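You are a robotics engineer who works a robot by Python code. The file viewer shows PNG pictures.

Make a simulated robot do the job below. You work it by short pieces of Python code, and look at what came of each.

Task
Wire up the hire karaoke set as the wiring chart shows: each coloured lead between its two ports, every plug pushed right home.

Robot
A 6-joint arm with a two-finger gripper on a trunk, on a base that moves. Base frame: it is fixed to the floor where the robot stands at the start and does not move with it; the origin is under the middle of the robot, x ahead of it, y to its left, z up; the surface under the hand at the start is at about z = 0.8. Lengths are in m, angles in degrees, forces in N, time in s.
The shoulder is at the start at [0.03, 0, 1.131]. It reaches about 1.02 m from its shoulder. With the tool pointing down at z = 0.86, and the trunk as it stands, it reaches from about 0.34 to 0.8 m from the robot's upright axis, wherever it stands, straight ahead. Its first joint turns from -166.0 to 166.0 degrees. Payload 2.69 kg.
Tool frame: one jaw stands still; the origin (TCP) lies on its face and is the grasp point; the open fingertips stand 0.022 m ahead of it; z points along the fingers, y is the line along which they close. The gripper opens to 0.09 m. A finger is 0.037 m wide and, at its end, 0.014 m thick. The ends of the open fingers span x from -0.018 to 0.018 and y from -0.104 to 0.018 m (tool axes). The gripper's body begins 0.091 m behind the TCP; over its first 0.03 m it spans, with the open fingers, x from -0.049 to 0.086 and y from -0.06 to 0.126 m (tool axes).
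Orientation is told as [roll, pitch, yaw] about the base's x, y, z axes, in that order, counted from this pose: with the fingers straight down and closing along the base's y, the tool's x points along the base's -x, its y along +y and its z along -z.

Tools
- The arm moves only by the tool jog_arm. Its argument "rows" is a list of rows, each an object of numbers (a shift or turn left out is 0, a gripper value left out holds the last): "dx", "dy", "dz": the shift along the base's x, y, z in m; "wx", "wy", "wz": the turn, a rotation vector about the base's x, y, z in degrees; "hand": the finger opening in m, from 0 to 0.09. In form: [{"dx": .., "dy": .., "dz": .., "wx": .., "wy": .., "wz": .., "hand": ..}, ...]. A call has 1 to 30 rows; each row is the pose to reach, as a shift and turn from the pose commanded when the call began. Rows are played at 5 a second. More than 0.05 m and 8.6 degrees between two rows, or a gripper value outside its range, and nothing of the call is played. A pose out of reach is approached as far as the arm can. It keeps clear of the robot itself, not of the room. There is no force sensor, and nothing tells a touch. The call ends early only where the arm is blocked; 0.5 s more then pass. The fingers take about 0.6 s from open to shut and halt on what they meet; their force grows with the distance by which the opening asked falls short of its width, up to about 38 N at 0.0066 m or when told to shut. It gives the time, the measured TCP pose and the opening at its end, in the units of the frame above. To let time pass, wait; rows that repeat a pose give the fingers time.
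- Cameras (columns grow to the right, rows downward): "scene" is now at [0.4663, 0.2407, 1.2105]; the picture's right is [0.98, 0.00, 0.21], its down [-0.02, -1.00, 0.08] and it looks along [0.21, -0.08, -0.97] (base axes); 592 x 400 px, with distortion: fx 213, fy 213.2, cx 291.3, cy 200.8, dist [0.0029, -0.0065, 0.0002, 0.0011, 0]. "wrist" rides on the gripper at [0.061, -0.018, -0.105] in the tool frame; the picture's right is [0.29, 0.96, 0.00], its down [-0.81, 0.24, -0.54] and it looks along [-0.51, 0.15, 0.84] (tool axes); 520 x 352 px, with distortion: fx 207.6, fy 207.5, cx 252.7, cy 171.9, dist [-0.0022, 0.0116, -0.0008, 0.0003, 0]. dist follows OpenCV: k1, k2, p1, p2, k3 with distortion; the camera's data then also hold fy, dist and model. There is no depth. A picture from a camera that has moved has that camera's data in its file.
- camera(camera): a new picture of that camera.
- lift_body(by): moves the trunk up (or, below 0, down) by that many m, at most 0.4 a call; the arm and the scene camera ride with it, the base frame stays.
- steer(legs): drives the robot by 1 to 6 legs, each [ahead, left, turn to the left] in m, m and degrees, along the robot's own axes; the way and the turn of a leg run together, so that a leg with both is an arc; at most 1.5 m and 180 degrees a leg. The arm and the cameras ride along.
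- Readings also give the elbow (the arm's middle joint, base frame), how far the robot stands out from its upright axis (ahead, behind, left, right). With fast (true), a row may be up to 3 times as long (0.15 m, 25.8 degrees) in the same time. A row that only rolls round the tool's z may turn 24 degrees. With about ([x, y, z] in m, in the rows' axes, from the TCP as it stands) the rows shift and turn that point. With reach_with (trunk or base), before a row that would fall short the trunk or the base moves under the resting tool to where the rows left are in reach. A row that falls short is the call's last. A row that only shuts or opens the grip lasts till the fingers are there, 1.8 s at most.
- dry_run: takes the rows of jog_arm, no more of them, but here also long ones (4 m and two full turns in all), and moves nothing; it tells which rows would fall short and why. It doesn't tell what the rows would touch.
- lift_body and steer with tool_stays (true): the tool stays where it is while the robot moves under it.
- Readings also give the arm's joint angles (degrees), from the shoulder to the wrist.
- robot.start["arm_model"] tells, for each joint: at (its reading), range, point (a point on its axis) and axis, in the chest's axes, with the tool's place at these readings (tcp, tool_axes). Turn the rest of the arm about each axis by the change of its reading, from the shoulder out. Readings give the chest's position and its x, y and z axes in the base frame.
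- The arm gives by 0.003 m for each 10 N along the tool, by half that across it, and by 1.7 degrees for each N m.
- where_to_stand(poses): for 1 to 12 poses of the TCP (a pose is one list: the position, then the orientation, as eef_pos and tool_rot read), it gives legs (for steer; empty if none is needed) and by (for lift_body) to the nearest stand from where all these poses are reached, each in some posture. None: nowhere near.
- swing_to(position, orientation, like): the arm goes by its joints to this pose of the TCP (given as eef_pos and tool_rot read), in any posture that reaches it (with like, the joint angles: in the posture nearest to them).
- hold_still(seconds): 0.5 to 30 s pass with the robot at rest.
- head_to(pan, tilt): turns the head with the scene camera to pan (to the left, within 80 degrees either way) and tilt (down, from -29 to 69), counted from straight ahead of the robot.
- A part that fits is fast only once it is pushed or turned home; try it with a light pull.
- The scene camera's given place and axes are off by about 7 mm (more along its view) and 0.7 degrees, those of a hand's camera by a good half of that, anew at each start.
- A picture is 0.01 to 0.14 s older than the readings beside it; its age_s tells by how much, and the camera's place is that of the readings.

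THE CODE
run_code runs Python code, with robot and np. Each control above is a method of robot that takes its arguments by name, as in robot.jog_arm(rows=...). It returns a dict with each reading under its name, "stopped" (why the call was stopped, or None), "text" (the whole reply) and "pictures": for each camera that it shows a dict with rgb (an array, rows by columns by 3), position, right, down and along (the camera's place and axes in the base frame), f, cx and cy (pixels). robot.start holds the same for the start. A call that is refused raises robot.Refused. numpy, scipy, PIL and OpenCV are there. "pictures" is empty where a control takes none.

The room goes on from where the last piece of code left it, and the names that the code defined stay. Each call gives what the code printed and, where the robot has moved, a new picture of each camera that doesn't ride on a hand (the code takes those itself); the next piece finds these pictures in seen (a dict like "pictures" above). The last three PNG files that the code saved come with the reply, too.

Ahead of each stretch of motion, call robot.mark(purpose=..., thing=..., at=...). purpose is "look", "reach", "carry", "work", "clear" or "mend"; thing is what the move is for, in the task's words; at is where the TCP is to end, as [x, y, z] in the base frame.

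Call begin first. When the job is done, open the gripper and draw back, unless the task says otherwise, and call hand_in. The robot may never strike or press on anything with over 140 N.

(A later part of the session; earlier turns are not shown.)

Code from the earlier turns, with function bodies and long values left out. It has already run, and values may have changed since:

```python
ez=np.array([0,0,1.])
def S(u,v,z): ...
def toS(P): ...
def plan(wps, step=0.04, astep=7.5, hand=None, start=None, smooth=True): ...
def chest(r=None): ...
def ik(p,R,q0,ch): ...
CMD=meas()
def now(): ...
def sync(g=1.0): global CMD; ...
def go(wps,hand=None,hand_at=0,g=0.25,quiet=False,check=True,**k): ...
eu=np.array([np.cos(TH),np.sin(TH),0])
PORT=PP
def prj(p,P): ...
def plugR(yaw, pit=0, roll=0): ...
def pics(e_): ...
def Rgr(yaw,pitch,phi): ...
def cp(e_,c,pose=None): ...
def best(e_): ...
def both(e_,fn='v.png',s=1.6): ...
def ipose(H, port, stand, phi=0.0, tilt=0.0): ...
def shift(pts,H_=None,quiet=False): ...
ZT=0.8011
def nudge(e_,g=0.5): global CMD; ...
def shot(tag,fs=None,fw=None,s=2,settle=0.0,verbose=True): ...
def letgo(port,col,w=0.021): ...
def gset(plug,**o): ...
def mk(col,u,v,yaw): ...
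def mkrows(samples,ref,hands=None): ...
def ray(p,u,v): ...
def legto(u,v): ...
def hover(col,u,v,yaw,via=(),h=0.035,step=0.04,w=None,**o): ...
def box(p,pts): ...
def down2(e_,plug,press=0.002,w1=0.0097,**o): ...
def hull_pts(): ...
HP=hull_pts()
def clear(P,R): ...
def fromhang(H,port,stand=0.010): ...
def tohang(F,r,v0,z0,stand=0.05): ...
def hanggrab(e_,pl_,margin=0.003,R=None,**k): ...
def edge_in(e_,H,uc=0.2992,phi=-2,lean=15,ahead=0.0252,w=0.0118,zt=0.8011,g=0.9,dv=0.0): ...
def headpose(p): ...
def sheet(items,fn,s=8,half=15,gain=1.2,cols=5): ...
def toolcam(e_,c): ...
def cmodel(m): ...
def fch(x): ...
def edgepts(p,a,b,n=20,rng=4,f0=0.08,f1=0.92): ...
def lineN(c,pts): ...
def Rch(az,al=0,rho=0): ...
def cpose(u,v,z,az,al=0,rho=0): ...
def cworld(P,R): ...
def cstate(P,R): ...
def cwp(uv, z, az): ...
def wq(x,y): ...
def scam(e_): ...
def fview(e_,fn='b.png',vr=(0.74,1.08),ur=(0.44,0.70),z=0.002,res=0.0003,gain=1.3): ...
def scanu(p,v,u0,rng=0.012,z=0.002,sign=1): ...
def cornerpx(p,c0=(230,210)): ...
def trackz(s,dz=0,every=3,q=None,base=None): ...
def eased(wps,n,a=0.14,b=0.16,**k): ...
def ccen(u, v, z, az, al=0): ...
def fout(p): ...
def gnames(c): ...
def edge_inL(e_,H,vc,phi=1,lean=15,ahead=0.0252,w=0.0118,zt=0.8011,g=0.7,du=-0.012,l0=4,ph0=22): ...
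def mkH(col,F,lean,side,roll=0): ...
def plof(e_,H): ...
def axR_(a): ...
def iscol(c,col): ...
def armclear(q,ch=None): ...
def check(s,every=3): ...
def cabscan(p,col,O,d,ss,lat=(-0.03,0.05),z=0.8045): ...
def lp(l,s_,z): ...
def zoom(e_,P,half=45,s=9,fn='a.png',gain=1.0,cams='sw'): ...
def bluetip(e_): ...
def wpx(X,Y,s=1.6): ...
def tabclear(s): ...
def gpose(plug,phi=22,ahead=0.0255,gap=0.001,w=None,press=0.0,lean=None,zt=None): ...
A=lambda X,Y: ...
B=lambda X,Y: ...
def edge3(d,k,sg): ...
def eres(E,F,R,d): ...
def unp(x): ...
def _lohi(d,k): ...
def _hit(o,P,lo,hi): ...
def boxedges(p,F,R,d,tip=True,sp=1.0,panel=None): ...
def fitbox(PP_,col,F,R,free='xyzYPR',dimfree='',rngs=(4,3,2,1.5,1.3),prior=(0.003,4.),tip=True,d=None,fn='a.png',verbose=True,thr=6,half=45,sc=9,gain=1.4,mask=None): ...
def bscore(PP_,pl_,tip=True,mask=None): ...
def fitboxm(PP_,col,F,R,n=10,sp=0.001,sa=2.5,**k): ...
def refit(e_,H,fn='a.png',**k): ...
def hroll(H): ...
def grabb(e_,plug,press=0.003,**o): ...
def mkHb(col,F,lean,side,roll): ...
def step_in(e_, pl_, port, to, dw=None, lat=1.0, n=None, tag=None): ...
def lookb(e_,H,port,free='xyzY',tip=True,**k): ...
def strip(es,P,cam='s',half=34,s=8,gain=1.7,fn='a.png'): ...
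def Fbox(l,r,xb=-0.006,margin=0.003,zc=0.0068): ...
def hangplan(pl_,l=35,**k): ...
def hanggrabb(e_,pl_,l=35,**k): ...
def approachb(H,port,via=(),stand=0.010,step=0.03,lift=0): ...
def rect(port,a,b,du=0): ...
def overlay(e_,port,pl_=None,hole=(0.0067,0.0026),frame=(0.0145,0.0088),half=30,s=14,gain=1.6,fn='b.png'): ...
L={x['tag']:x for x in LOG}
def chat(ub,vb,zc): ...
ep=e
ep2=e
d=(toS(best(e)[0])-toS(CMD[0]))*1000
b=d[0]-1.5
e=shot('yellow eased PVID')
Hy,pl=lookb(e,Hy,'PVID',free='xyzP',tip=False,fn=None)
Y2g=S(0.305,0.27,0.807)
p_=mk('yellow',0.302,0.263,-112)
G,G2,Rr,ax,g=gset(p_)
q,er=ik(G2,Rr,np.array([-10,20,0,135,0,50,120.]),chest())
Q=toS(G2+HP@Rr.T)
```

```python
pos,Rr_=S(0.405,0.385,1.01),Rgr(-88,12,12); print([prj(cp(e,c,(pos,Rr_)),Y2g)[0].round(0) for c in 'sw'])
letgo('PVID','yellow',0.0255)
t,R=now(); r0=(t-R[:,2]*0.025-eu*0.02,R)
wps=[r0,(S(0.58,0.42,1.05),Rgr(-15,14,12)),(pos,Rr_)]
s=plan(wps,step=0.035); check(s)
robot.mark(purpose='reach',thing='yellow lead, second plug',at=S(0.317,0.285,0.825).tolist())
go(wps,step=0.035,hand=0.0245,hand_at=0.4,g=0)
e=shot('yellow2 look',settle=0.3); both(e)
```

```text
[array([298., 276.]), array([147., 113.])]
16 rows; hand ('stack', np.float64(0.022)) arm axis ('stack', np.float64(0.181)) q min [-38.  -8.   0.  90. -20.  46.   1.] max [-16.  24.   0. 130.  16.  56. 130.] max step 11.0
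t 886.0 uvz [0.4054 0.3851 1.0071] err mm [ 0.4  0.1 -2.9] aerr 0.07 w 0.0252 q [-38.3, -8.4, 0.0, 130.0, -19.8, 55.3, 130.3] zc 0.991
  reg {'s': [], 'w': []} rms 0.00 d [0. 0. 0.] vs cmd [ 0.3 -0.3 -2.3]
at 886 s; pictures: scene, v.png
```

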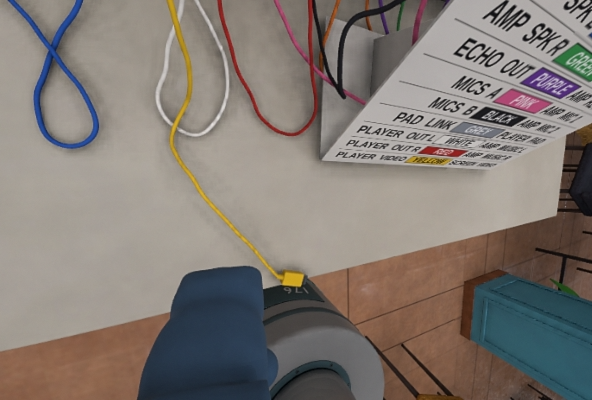

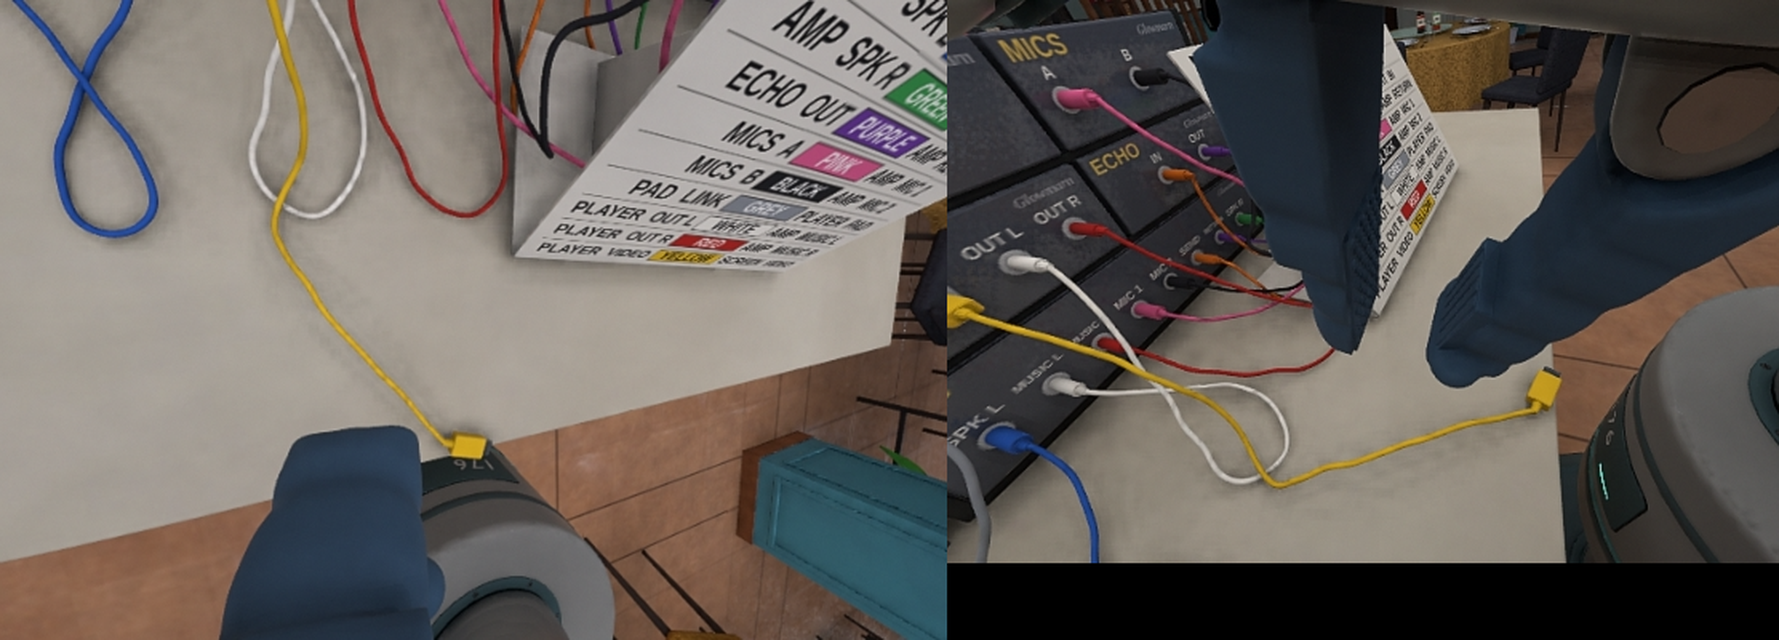

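```python
py2=fitboxm(pics(e),'yellow',S(0.298,0.262,0.8065),plugR(-113),n=14,sp=0.002,sa=4,half=28,sc=14)
p=cp(e,'s')
for px_ in [(100,330),(330,270),(400,254)]:
    o,d=ray(p,*px_); print(px_,toS(o+d*(ZT-o[2])/d[2]).round(3))
p_=mk('yellow',*toS(py2['F'])[:2],py2['ypr'][0]); G,G2,Rr,ax,g=gset(p_); Q=toS(G2+HP@Rr.T); print(toS(G2))
Hn=dict(F=Rr.T@(p_['F']-G2),R=Rr.T@p_['R'],col='yellow')
for ub,vb in ((-0.03,0.28),(-0.03,0.36),(-0.02,0.42),(0.0,0.48),(-0.05,0.32)):
    ch=chat(ub,vb,0.99); q,er=ik(G2,Rr,np.array([-10,20,0,130,0,50,120.]),ch); P,R=ipose(Hn,'SVID',-0.009); q2,er2=ik(P,R,np.array([-10,30,0,70,10,60,0.]),ch)
    print(ub,vb,q.round(0),round(er,3),np.hypot(Q[:,0]-ub,Q[:,1]-vb).min().round(3),'SVID',q2.round(0),round(er2,3))
```

```text
scores [178, 178, 178, 178, 178, 178, 178, 178, 178, 140, 114, 101, 89, 80]
yellow F [0.3008 0.2662 0.808 ] ypr [-110.    -0.9   -0.5] {} n [100, 85] med 0.14 sd [0.3 0.3 0.5 0.6 0.8 1.4]
(100, 330) [0.294 0.516 0.801]
(330, 270) [0.299 0.21  0.801]
(400, 254) [0.297 0.057 0.801]
[0.3149 0.2882 0.825 ]
-0.03 0.28 [-25.  12.   0. 146. -47.  29. 172.] 0.0 0.256 SVID [-18.  41.   0.  52.  11.  70.   9.] 0.0
-0.03 0.36 [-10.  11.   0. 147. -52.  25. 162.] 0.021 0.252 SVID [-11.  39.   0.  56.  14.  70.   2.] 0.0
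-0.02 0.42 [  2.  11.   0. 147. -53.  21. 152.] 0.042 0.248 SVID [-6. 37.  0. 59. 15. 70. -4.] 0.0
0.0 0.48 [ 15.  11.   0. 147. -55.  17. 141.] 0.049 0.243 SVID [ -0.  34.   0.  64.  17.  69. -10.] 0.0
-0.05 0.32 [-17.  13.   0. 144. -49.  27. 166.] 0.0 0.275 SVID [-14.  44.   0.  46.  12.  73.   6.] 0.0
at 886 s; pictures: a.png
```

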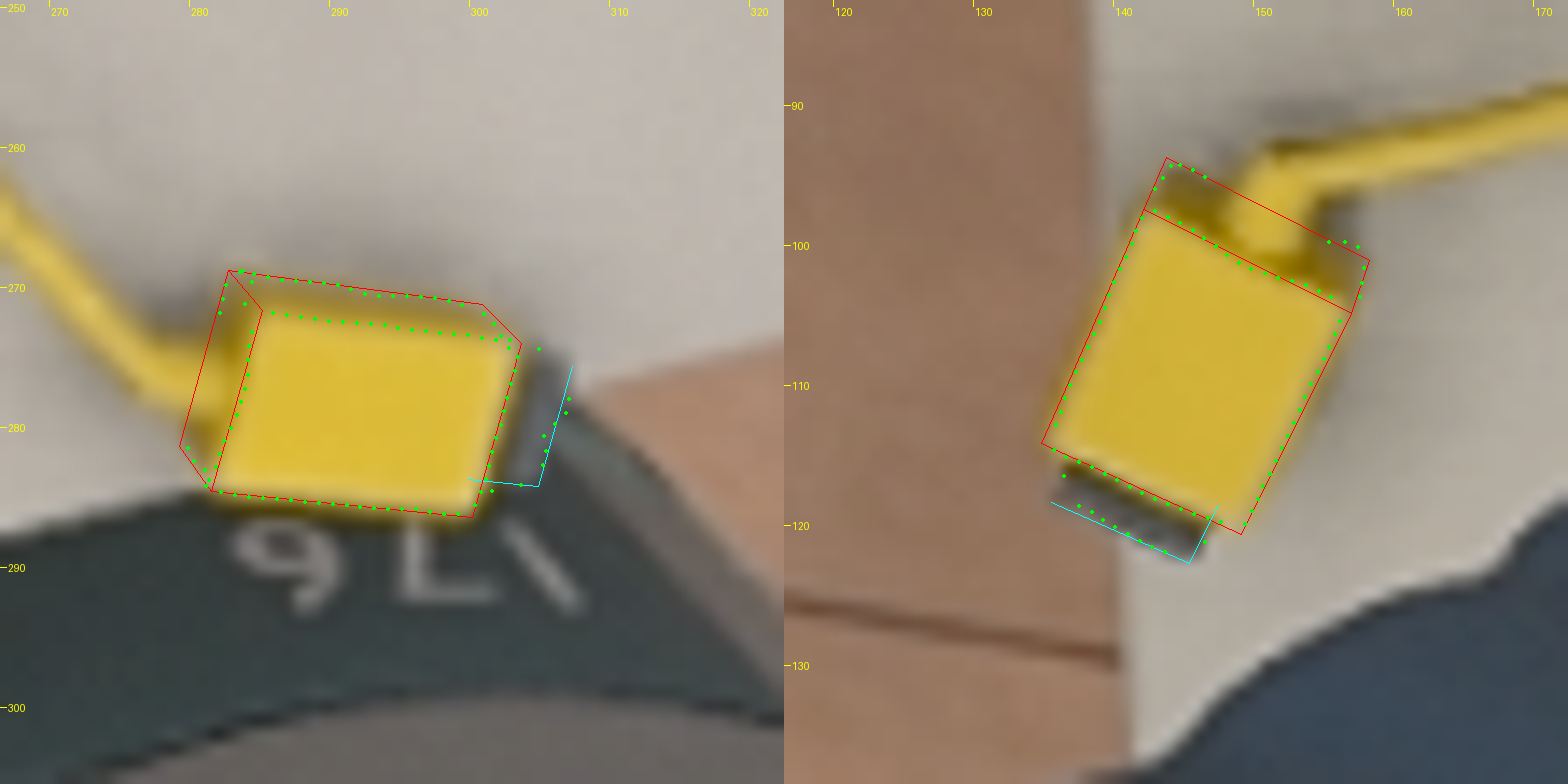

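```python
P,R=ipose(Hn,'SVID',-0.009); Pv=G+ax*0.06
for zc in (0.99,1.15):
  for ub in (0.05,-0.02,-0.08):
    for vb in (-0.05,0.05,0.15,0.28,0.40,0.55,0.68):
        ch=chat(ub,vb,zc); j1=-np.degrees(np.arctan2(0.38-vb,0.275-ub)); bq=None
        for j7 in (105-j1,105-j1-360):
            q,er=ik(G2,Rr,np.array([j1,20,0,125,0,45,np.clip(j7,-170,170)]),ch)
            if er<0.003 and abs(q[6])<166 and q[3]<141 and abs(q[5])>15: bq=q
        if bq is None: continue
        q2,er2=ik(P,R,np.array([-np.degrees(np.arctan2(0.42-vb,0.65-ub)),30,0,70,10,60,0.]),ch)
        if er2<0.003 and q2[3]>28: print(zc,ub,vb,bq.round(0),np.hypot(Q[:,0]-ub,Q[:,1]-vb).min().round(3),'SVID',q2.round(0))
```

```text
0.99 -0.08 0.4 [ -3.  15.   0. 140. -51.  23. 154.] 0.304 SVID [-8. 52.  0. 32. 14. 81.  1.]
1.15 0.05 -0.05 [ -72.   47.    0.  116.  -28.   33. -158.] 0.388 SVID [-45.  56.   0.  48.   2.  56.  38.]
1.15 0.05 0.05 [ -65.   44.    0.  131.  -45.   24. -147.] 0.303 SVID [-39.  46.   0.  68.   5.  46.  29.]
1.15 0.05 0.68 [ 48.  43.   0. 132.  15. -16.  41.] 0.328 SVID [ 18.  41.   0.  76.  23.  57. -36.]
1.15 -0.02 0.05 [ -57.   45.    0.  124.  -44.   27. -157.] 0.349 SVID [-36.  58.   0.  45.   6.  58.  28.]
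1.15 -0.02 0.15 [ -46.   43.    0.  136.  -70.   21. -140.] 0.288 SVID [-29.  49.   0.  62.  10.  50.  18.]
1.15 -0.02 0.55 [  25.   42.    0.  139. -148.   22. -134.] 0.292 SVID [  5.  45.   0.  70.  20.  55. -22.]
1.15 -0.08 0.15 [ -41.   44.    0.  128.  -60.   23. -156.] 0.341 SVID [-27.  62.   0.  37.   9.  63.  18.]
1.15 -0.08 0.28 [ -23.   43.    0.  136.  -95.   20. -138.] 0.306 SVID [-17.  54.   0.  53.  13.  57.   6.]
1.15 -0.08 0.4 [  -3.   43.    0.  138. -119.   21. -135.] 0.304 SVID [-8. 52.  0. 56. 16. 58. -6.]
1.15 -0.08 0.55 [  20.   44.    0.  131. -129.   17. -148.] 0.344 SVID [  4.  55.   0.  50.  18.  64. -17.]
at 886 s; pictures: none, as the robot has not moved
```

```python
robot.mark(purpose='reach',thing='yellow lead, second plug',at=G2.tolist())
last=robot.steer(legs=legto(-0.095,0.40),tool_stays=True); sync(1.0); print(last['stopped'],toS(CMD[0]),toS(np.r_[last['robot x, y, heading'][:2],0]),last['robot x, y, heading'],last['joint angles'],last['chest position'])
s=plan([(G+ax*0.075,Rr),(G+ax*0.035,Rr),(G2,Rr)],step=0.03); check(s)
print(robot.dry_run(rows=mkrows(s,CMD))['text'])
```

```text
None [0.4048 0.3838 1.0059] [-0.0973  0.3979  0.    ] [-0.1425, 0.384, -1.3] [-12.8, 5.6, 0.0, 114.8, -16.5, 49.5, 103.5] [-0.1404, 0.3855, 0.9901]
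10 rows; hand ('chartfoot', np.float64(0.059)) arm axis ('chartfoot', np.float64(0.255)) q min [-12.   4.   0. 117. -50.  24. 106.] max [ -3.  17.   0. 138. -18.  48. 152.] max step 6.0
every row is in reach
at 890 s; pictures: scene
```

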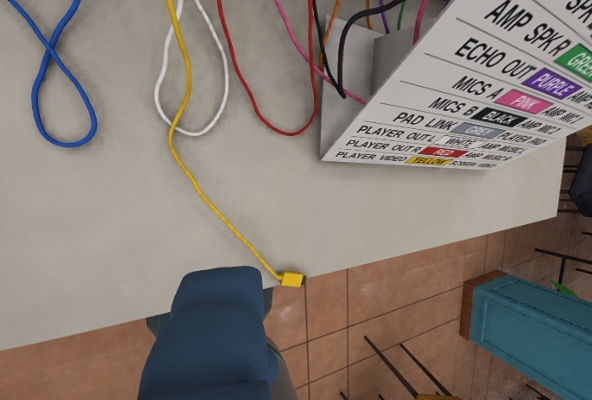

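```python
e,pl=hover('yellow',0.3008,0.2662,-110,via=[],h=0.035,step=0.03)
ey=e
ply=fitboxm(pics(e),'yellow',pl['F'],plugR(pl['ypr'][0]),fn='b.png')
```

```text
t 892.8 uvz [0.3059 0.2896 0.8631] err mm [-1.7 -1.3  0.7] aerr 0.31 w 0.0252 q [-3.3, 9.8, 0.0, 138.0, -40.4, 28.4, 142.2] zc 0.9901
  reg {'s': [], 'w': []} rms 0.00 d [0. 0. 0.] vs cmd [-1.9 -0.6  1.2]
yellow F [0.3001 0.2654 0.8068] ypr [-109.2    0.     0. ] tip [0.2972 0.2571 0.8068] {} n [(65, 37), (97, 24)] med 0.18
  scores [276, 276, 276, 276, 276, 275, 275, 275, 240, 147]
yellow F [0.3001 0.2653 0.8068] ypr [-109.2    0.4   -1.8] {} n [151, 154] med 0.13 sd [0.1 0.1 0.2 0.2 0.5 0.4]
at 893 s; pictures: scene, v.png, a.png, b.png
```

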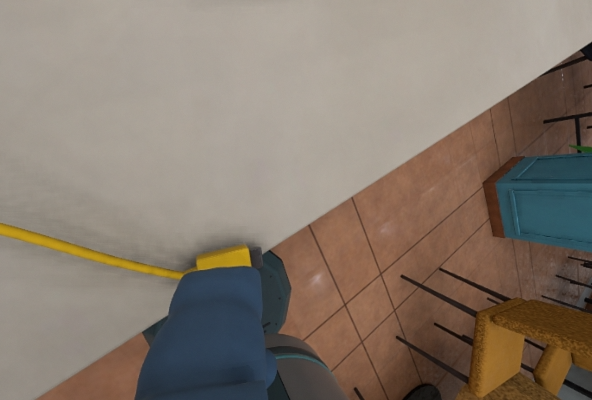

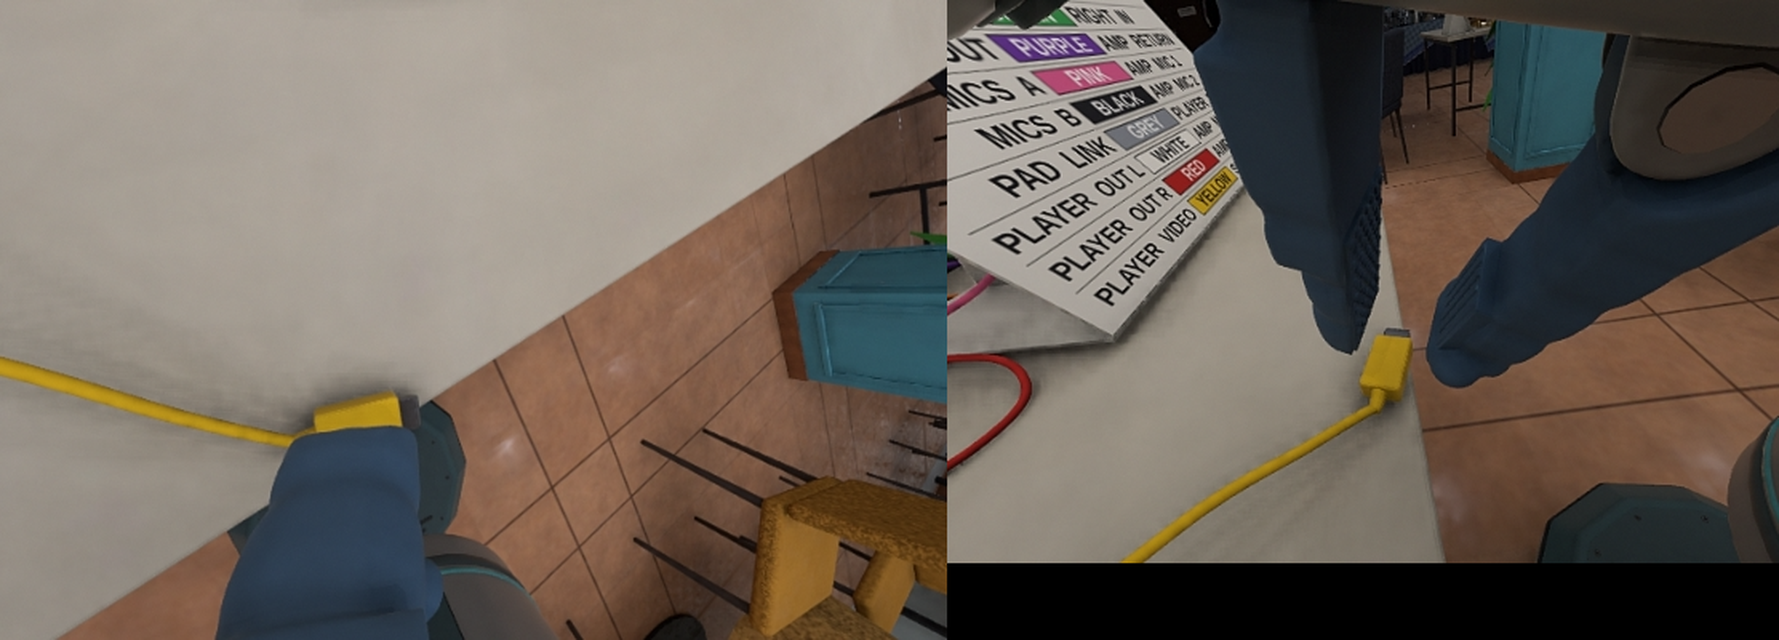

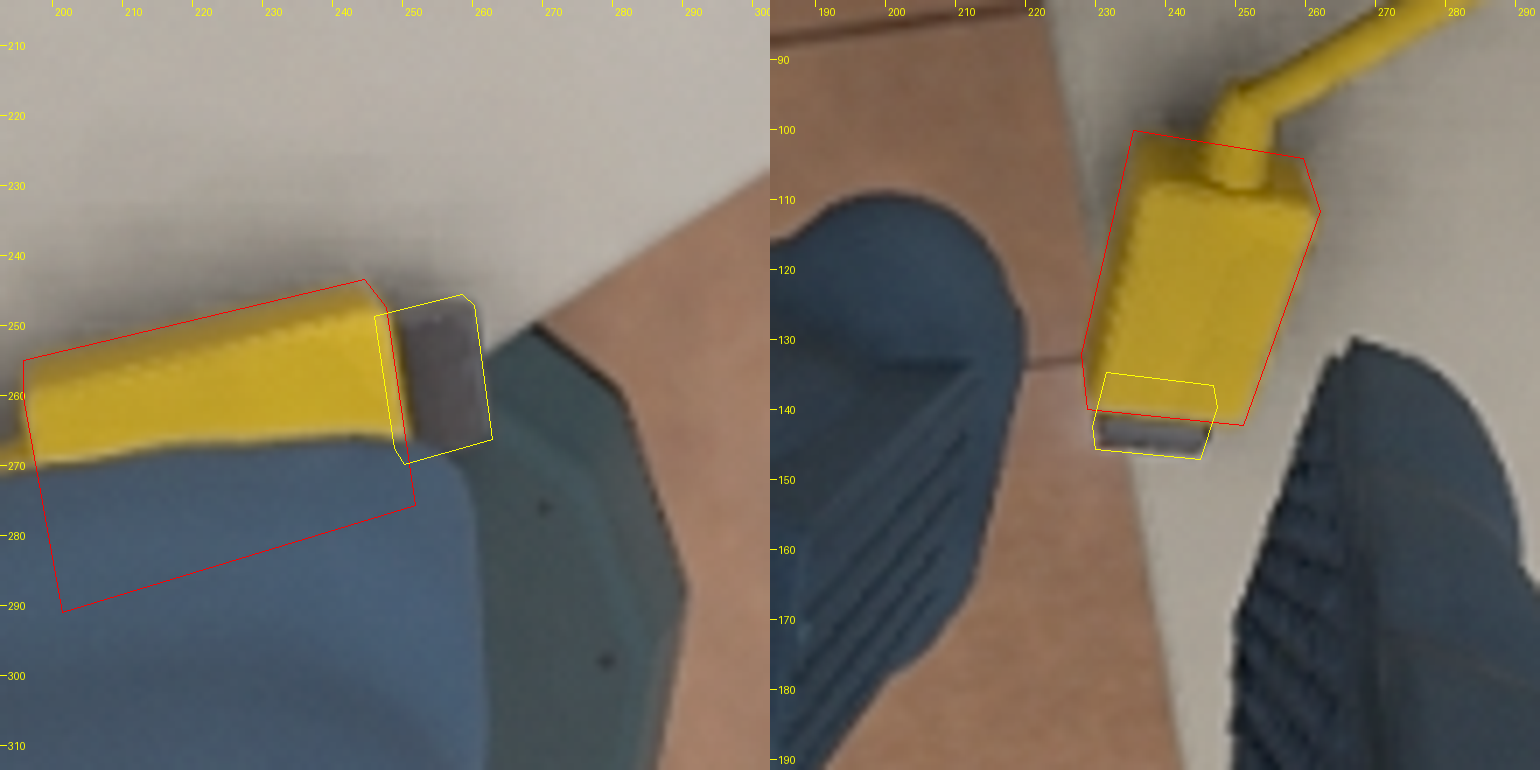

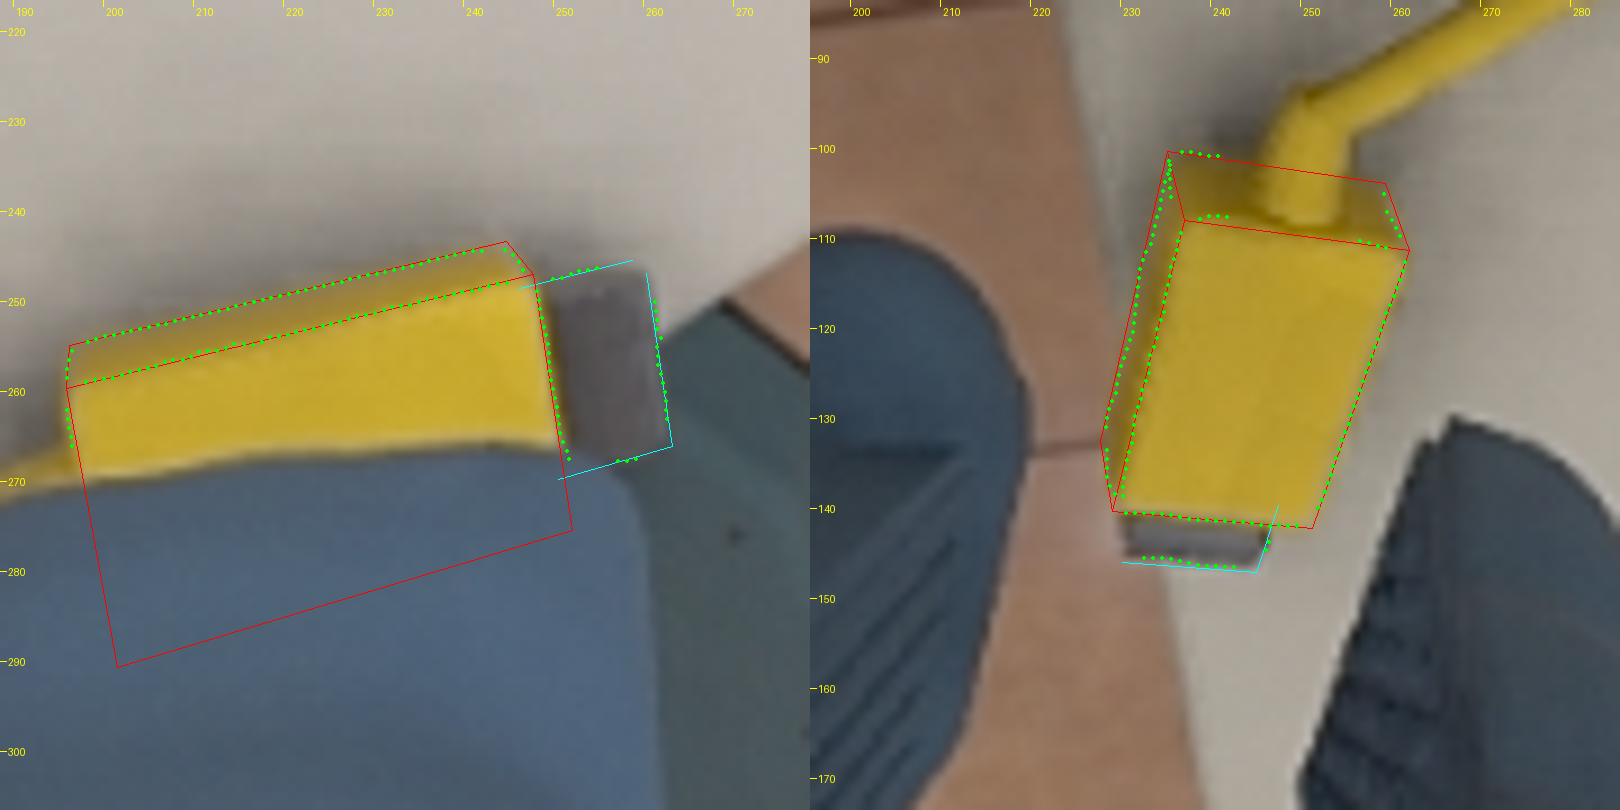

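```python
p_=mk('yellow',*toS(ply['F'])[:2],ply['ypr'][0]); p_['F']=p_['F']+ez*0.0004+p_['R'][:,1]*0.0004
e,Hy,pl=grabb(ey,p_,press=0.003,zt=ZT+0.0004,lean=14)
```

```text
t 895.3 uvz [0.314  0.2862 0.8244] err mm [-0.3 -1.1  2.2] aerr 0.22 w 0.0181 q [-2.2, 16.1, 0.0, 138.3, -49.8, 22.6, 151.2] zc 0.9898
  reg {'s': [], 'w': []} rms 0.00 d [0. 0. 0.] vs cmd [ 0.2 -1.   2.4]
  scores [174, 158, 152, 150, 150, 112, 103, 76]
yellow F [0.3001 0.2651 0.8074] ypr [-110.2    0.3   -0.8] {} n [87, 113] med 0.19 sd [0.1 0.1 0.1 0.3 0.5 0.7]
  in tool F [-20.3 -10.6  20.6] lean 13.6 side -0.9 roll -15.1
  G2 z 0.8252 tcp z 0.8245
at 895 s; pictures: scene, v.png, a.png
```

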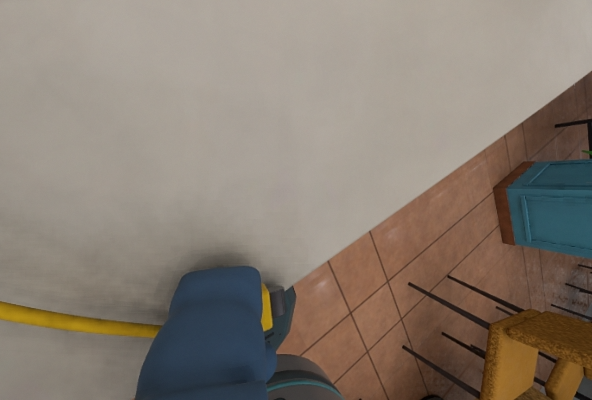

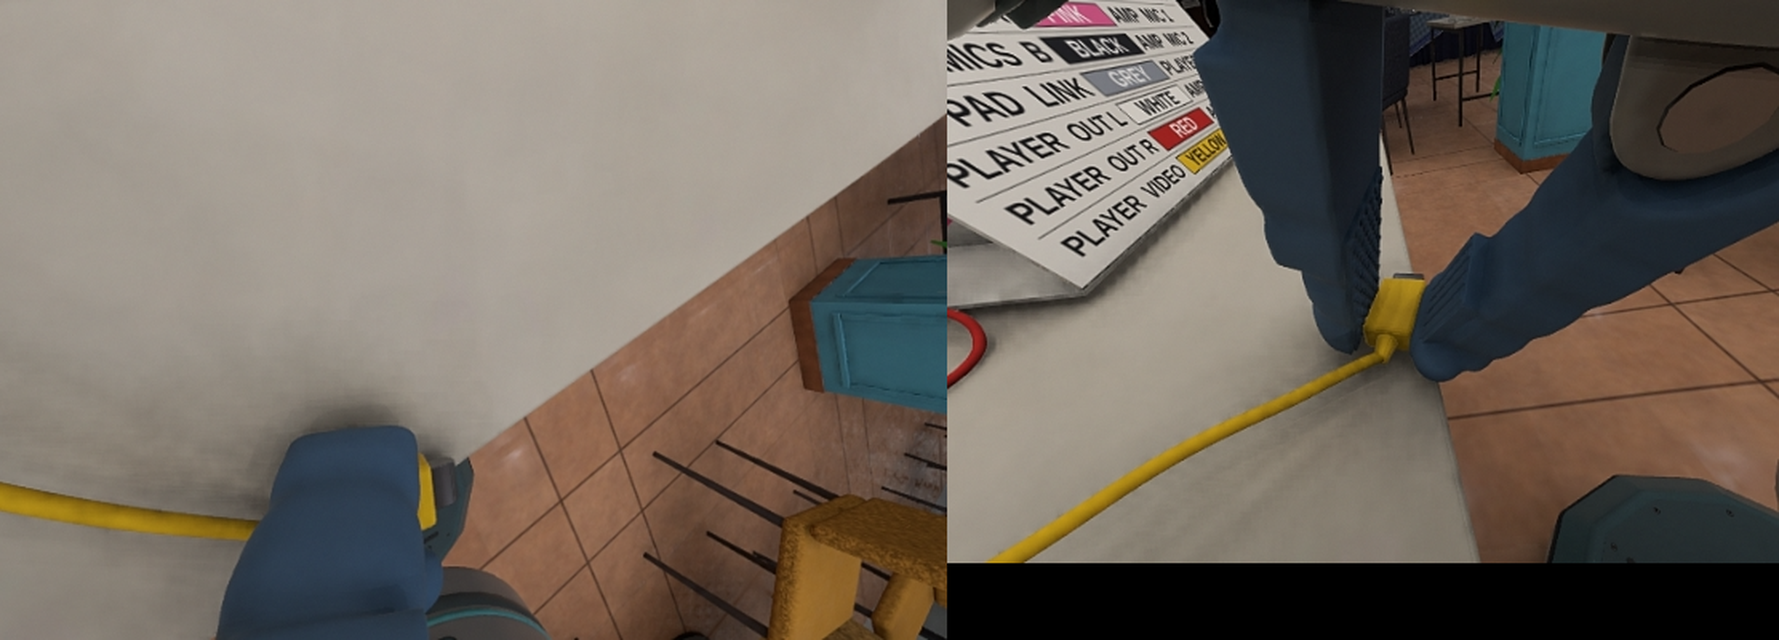

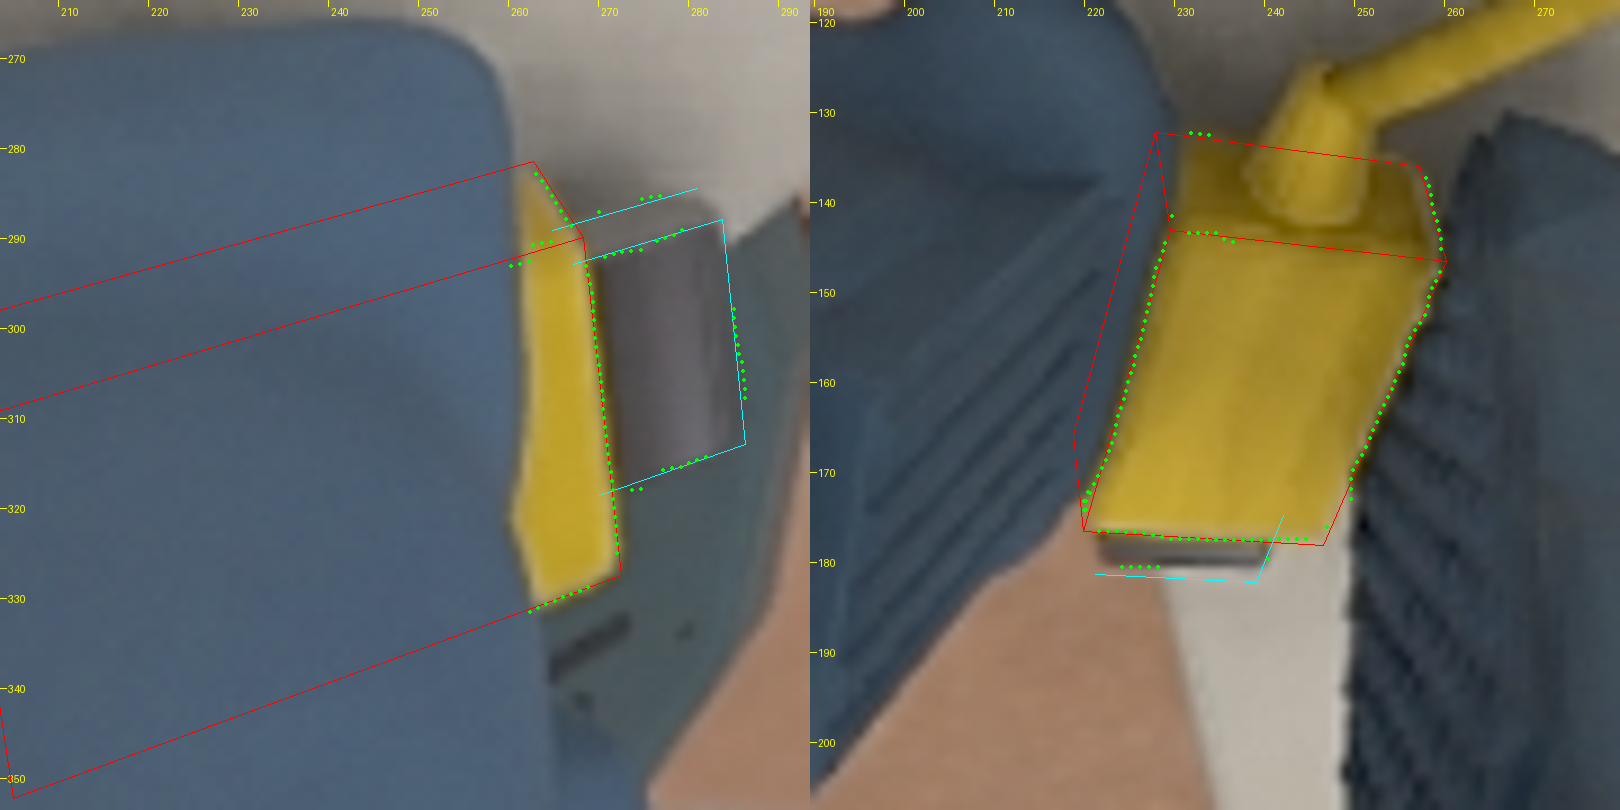

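```python
Hy=mkHb('yellow',(-20.4,-10.6,20.7),13.8,-0.6,-14.5)
nudge(e,1.0); t,R=now()
robot.mark(purpose='carry',thing='yellow lead to SCREEN VIDEO',at=ipose(Hy,'SVID',0.010)[0].tolist())
wps=[(t+ez*0.03,R),(S(0.35,0.33,0.93),Rgr(-88,14,14)),(S(0.42,0.41,1.04),Rgr(-45,14,14))]
s=plan(wps,step=0.03,astep=6.5); check(s)
go(wps,step=0.03,astep=6.5,g=0)
print(last['width'])
if last['width']>0.016:
    last=robot.steer(legs=legto(0.02,0.40)); sync(1.0); print(last['stopped'],toS(CMD[0]),last['robot x, y, heading'])
e=shot('yellow2 mid',settle=0.2); both(e); Hy2,pl=lookb(e,Hy,'SVID',free='xyzYPR')
P,R=ipose(Hy,'SVID',0.010); s=plan([(S(0.62,0.44,1.08),Rgr(-8,14,14)),(P-eu*0.025+S(0,0,0.004),R),(P,R)],step=0.03); check(s)
```

```text
13 rows; hand ('chartfoot', np.float64(0.06)) arm axis ('chartlow', np.float64(0.264)) q min [-10.   2.   0. 114. -45.  25.  50.] max [ -2.  14.   0. 138.  -2.  44. 146.] max step 10.0
t 899.0 uvz [0.42   0.4119 1.0372] err mm [-0.   1.9 -2.8] aerr 0.51 w 0.0181 q [-10.5, 2.1, 0.0, 114.5, -1.7, 44.0, 50.5] zc 0.9899
0.0181
None [0.5395 0.4102 1.0354] [-0.0279, 0.3984, -1.3]
  reg {'s': [], 'w': ['SVID']} rms 0.02 d [0.2 0.2 1. ] vs cmd [0.2 1.8 1.6]
yellow F [0.5521 0.3898 1.0199] ypr [-46.2  -0.2  -2.3] {} n [94, 116] med 0.23 sd [0.1 0.1 0.1 0.3 0.5 0.7]
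  in tool F [-20.2 -10.8  20.4] lean 13.9 side -1.0 roll -16.3
  tip-port [-186.1  -58.2  -29.2]  face-port [-192.1  -51.8  -29.1] ypr [-46.2  -0.2  -2.3]
10 rows; hand ('stack', np.float64(0.054)) arm axis ('stack', np.float64(0.224)) q min [-10.   3.   0.  76.   0.  44.  -5.] max [ -7.  27.   0. 113.  16.  64.  45.] max step 9.0
at 901 s; pictures: scene, v.png, a.png
```

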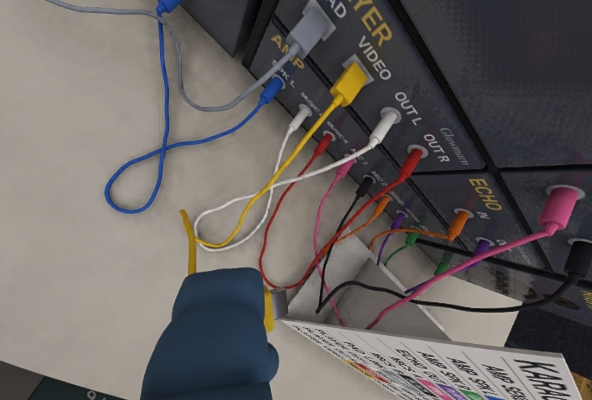

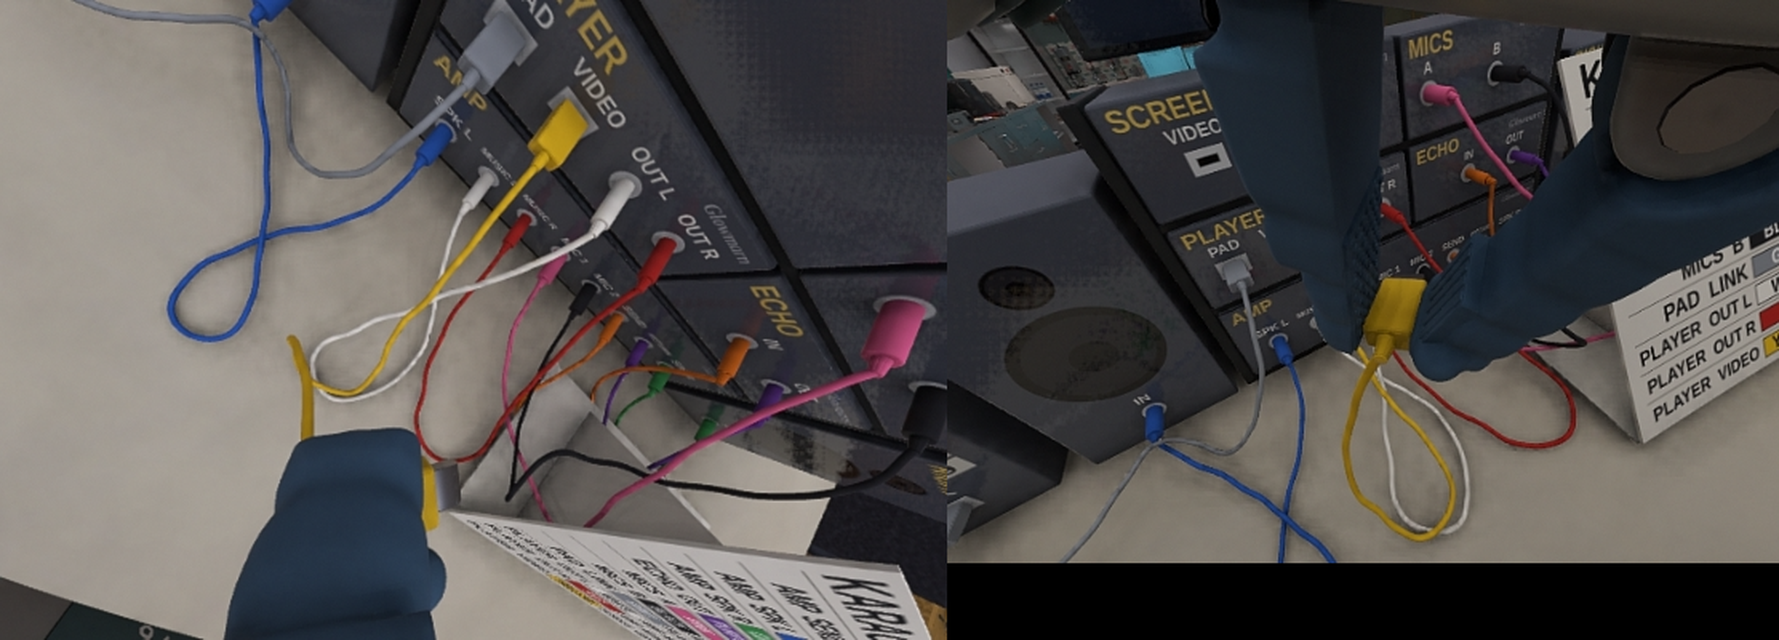

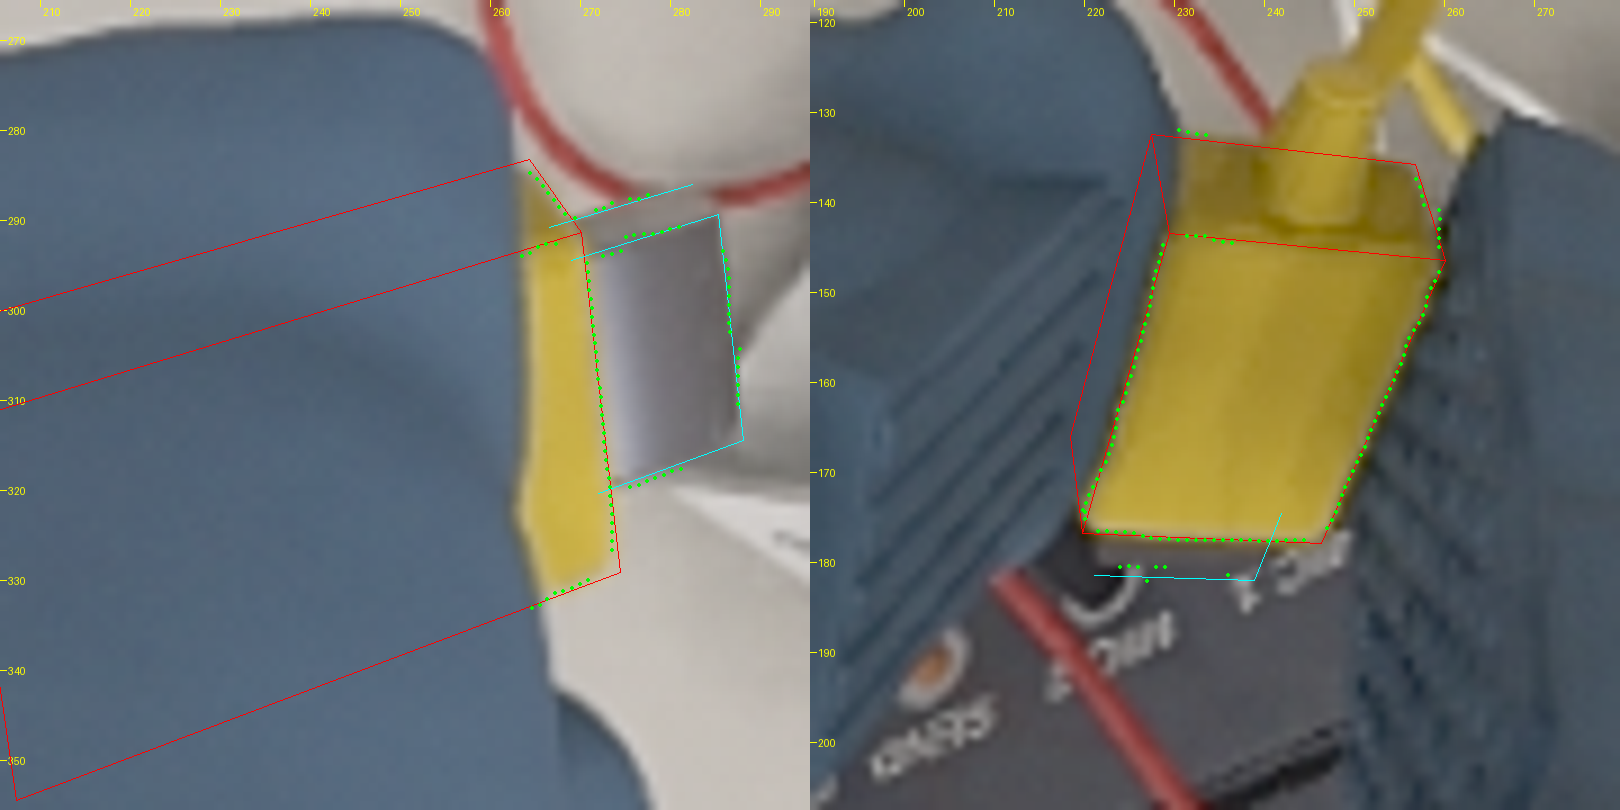

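```python
Hy=mkHb('yellow',(-20.3,-10.7,20.5),13.8,-0.6,-15.0)
e,Hy2,pl=approachb(Hy,'SVID',via=[(S(0.62,0.44,1.08),Rgr(-8,14,14))])
overlay(e,'SVID',pl,hole=(0.0075,0.0028),frame=(0.0145,0.0088),half=36,s=12)
```

```text
t 903.7 uvz [0.703  0.448  1.0668] err mm [2.4 0.3 0.5] aerr 0.30 w 0.018 q [-7.3, 26.5, 0.0, 76.4, 16.8, 63.7, -5.1] zc 0.9899
  reg {'s': [], 'w': []} rms 0.00 d [0. 0. 0.] vs cmd [ 2.1  0.7 -0.1]
yellow F [0.7273 0.4421 1.0491] ypr [-0.2  0.4  0.2] {} n [90, 99] med 0.18 sd [0.1 0.1 0.1 0.4]
  in tool F [-20.2 -10.8  20.3] lean 13.5 side -0.5 roll -15.0
  tip-port [-8.1  0.5  0.2]  face-port [-16.9   0.5   0.1] ypr [-0.2  0.4  0.2]
at 904 s; pictures: scene, v.png, a.png, b.png
```

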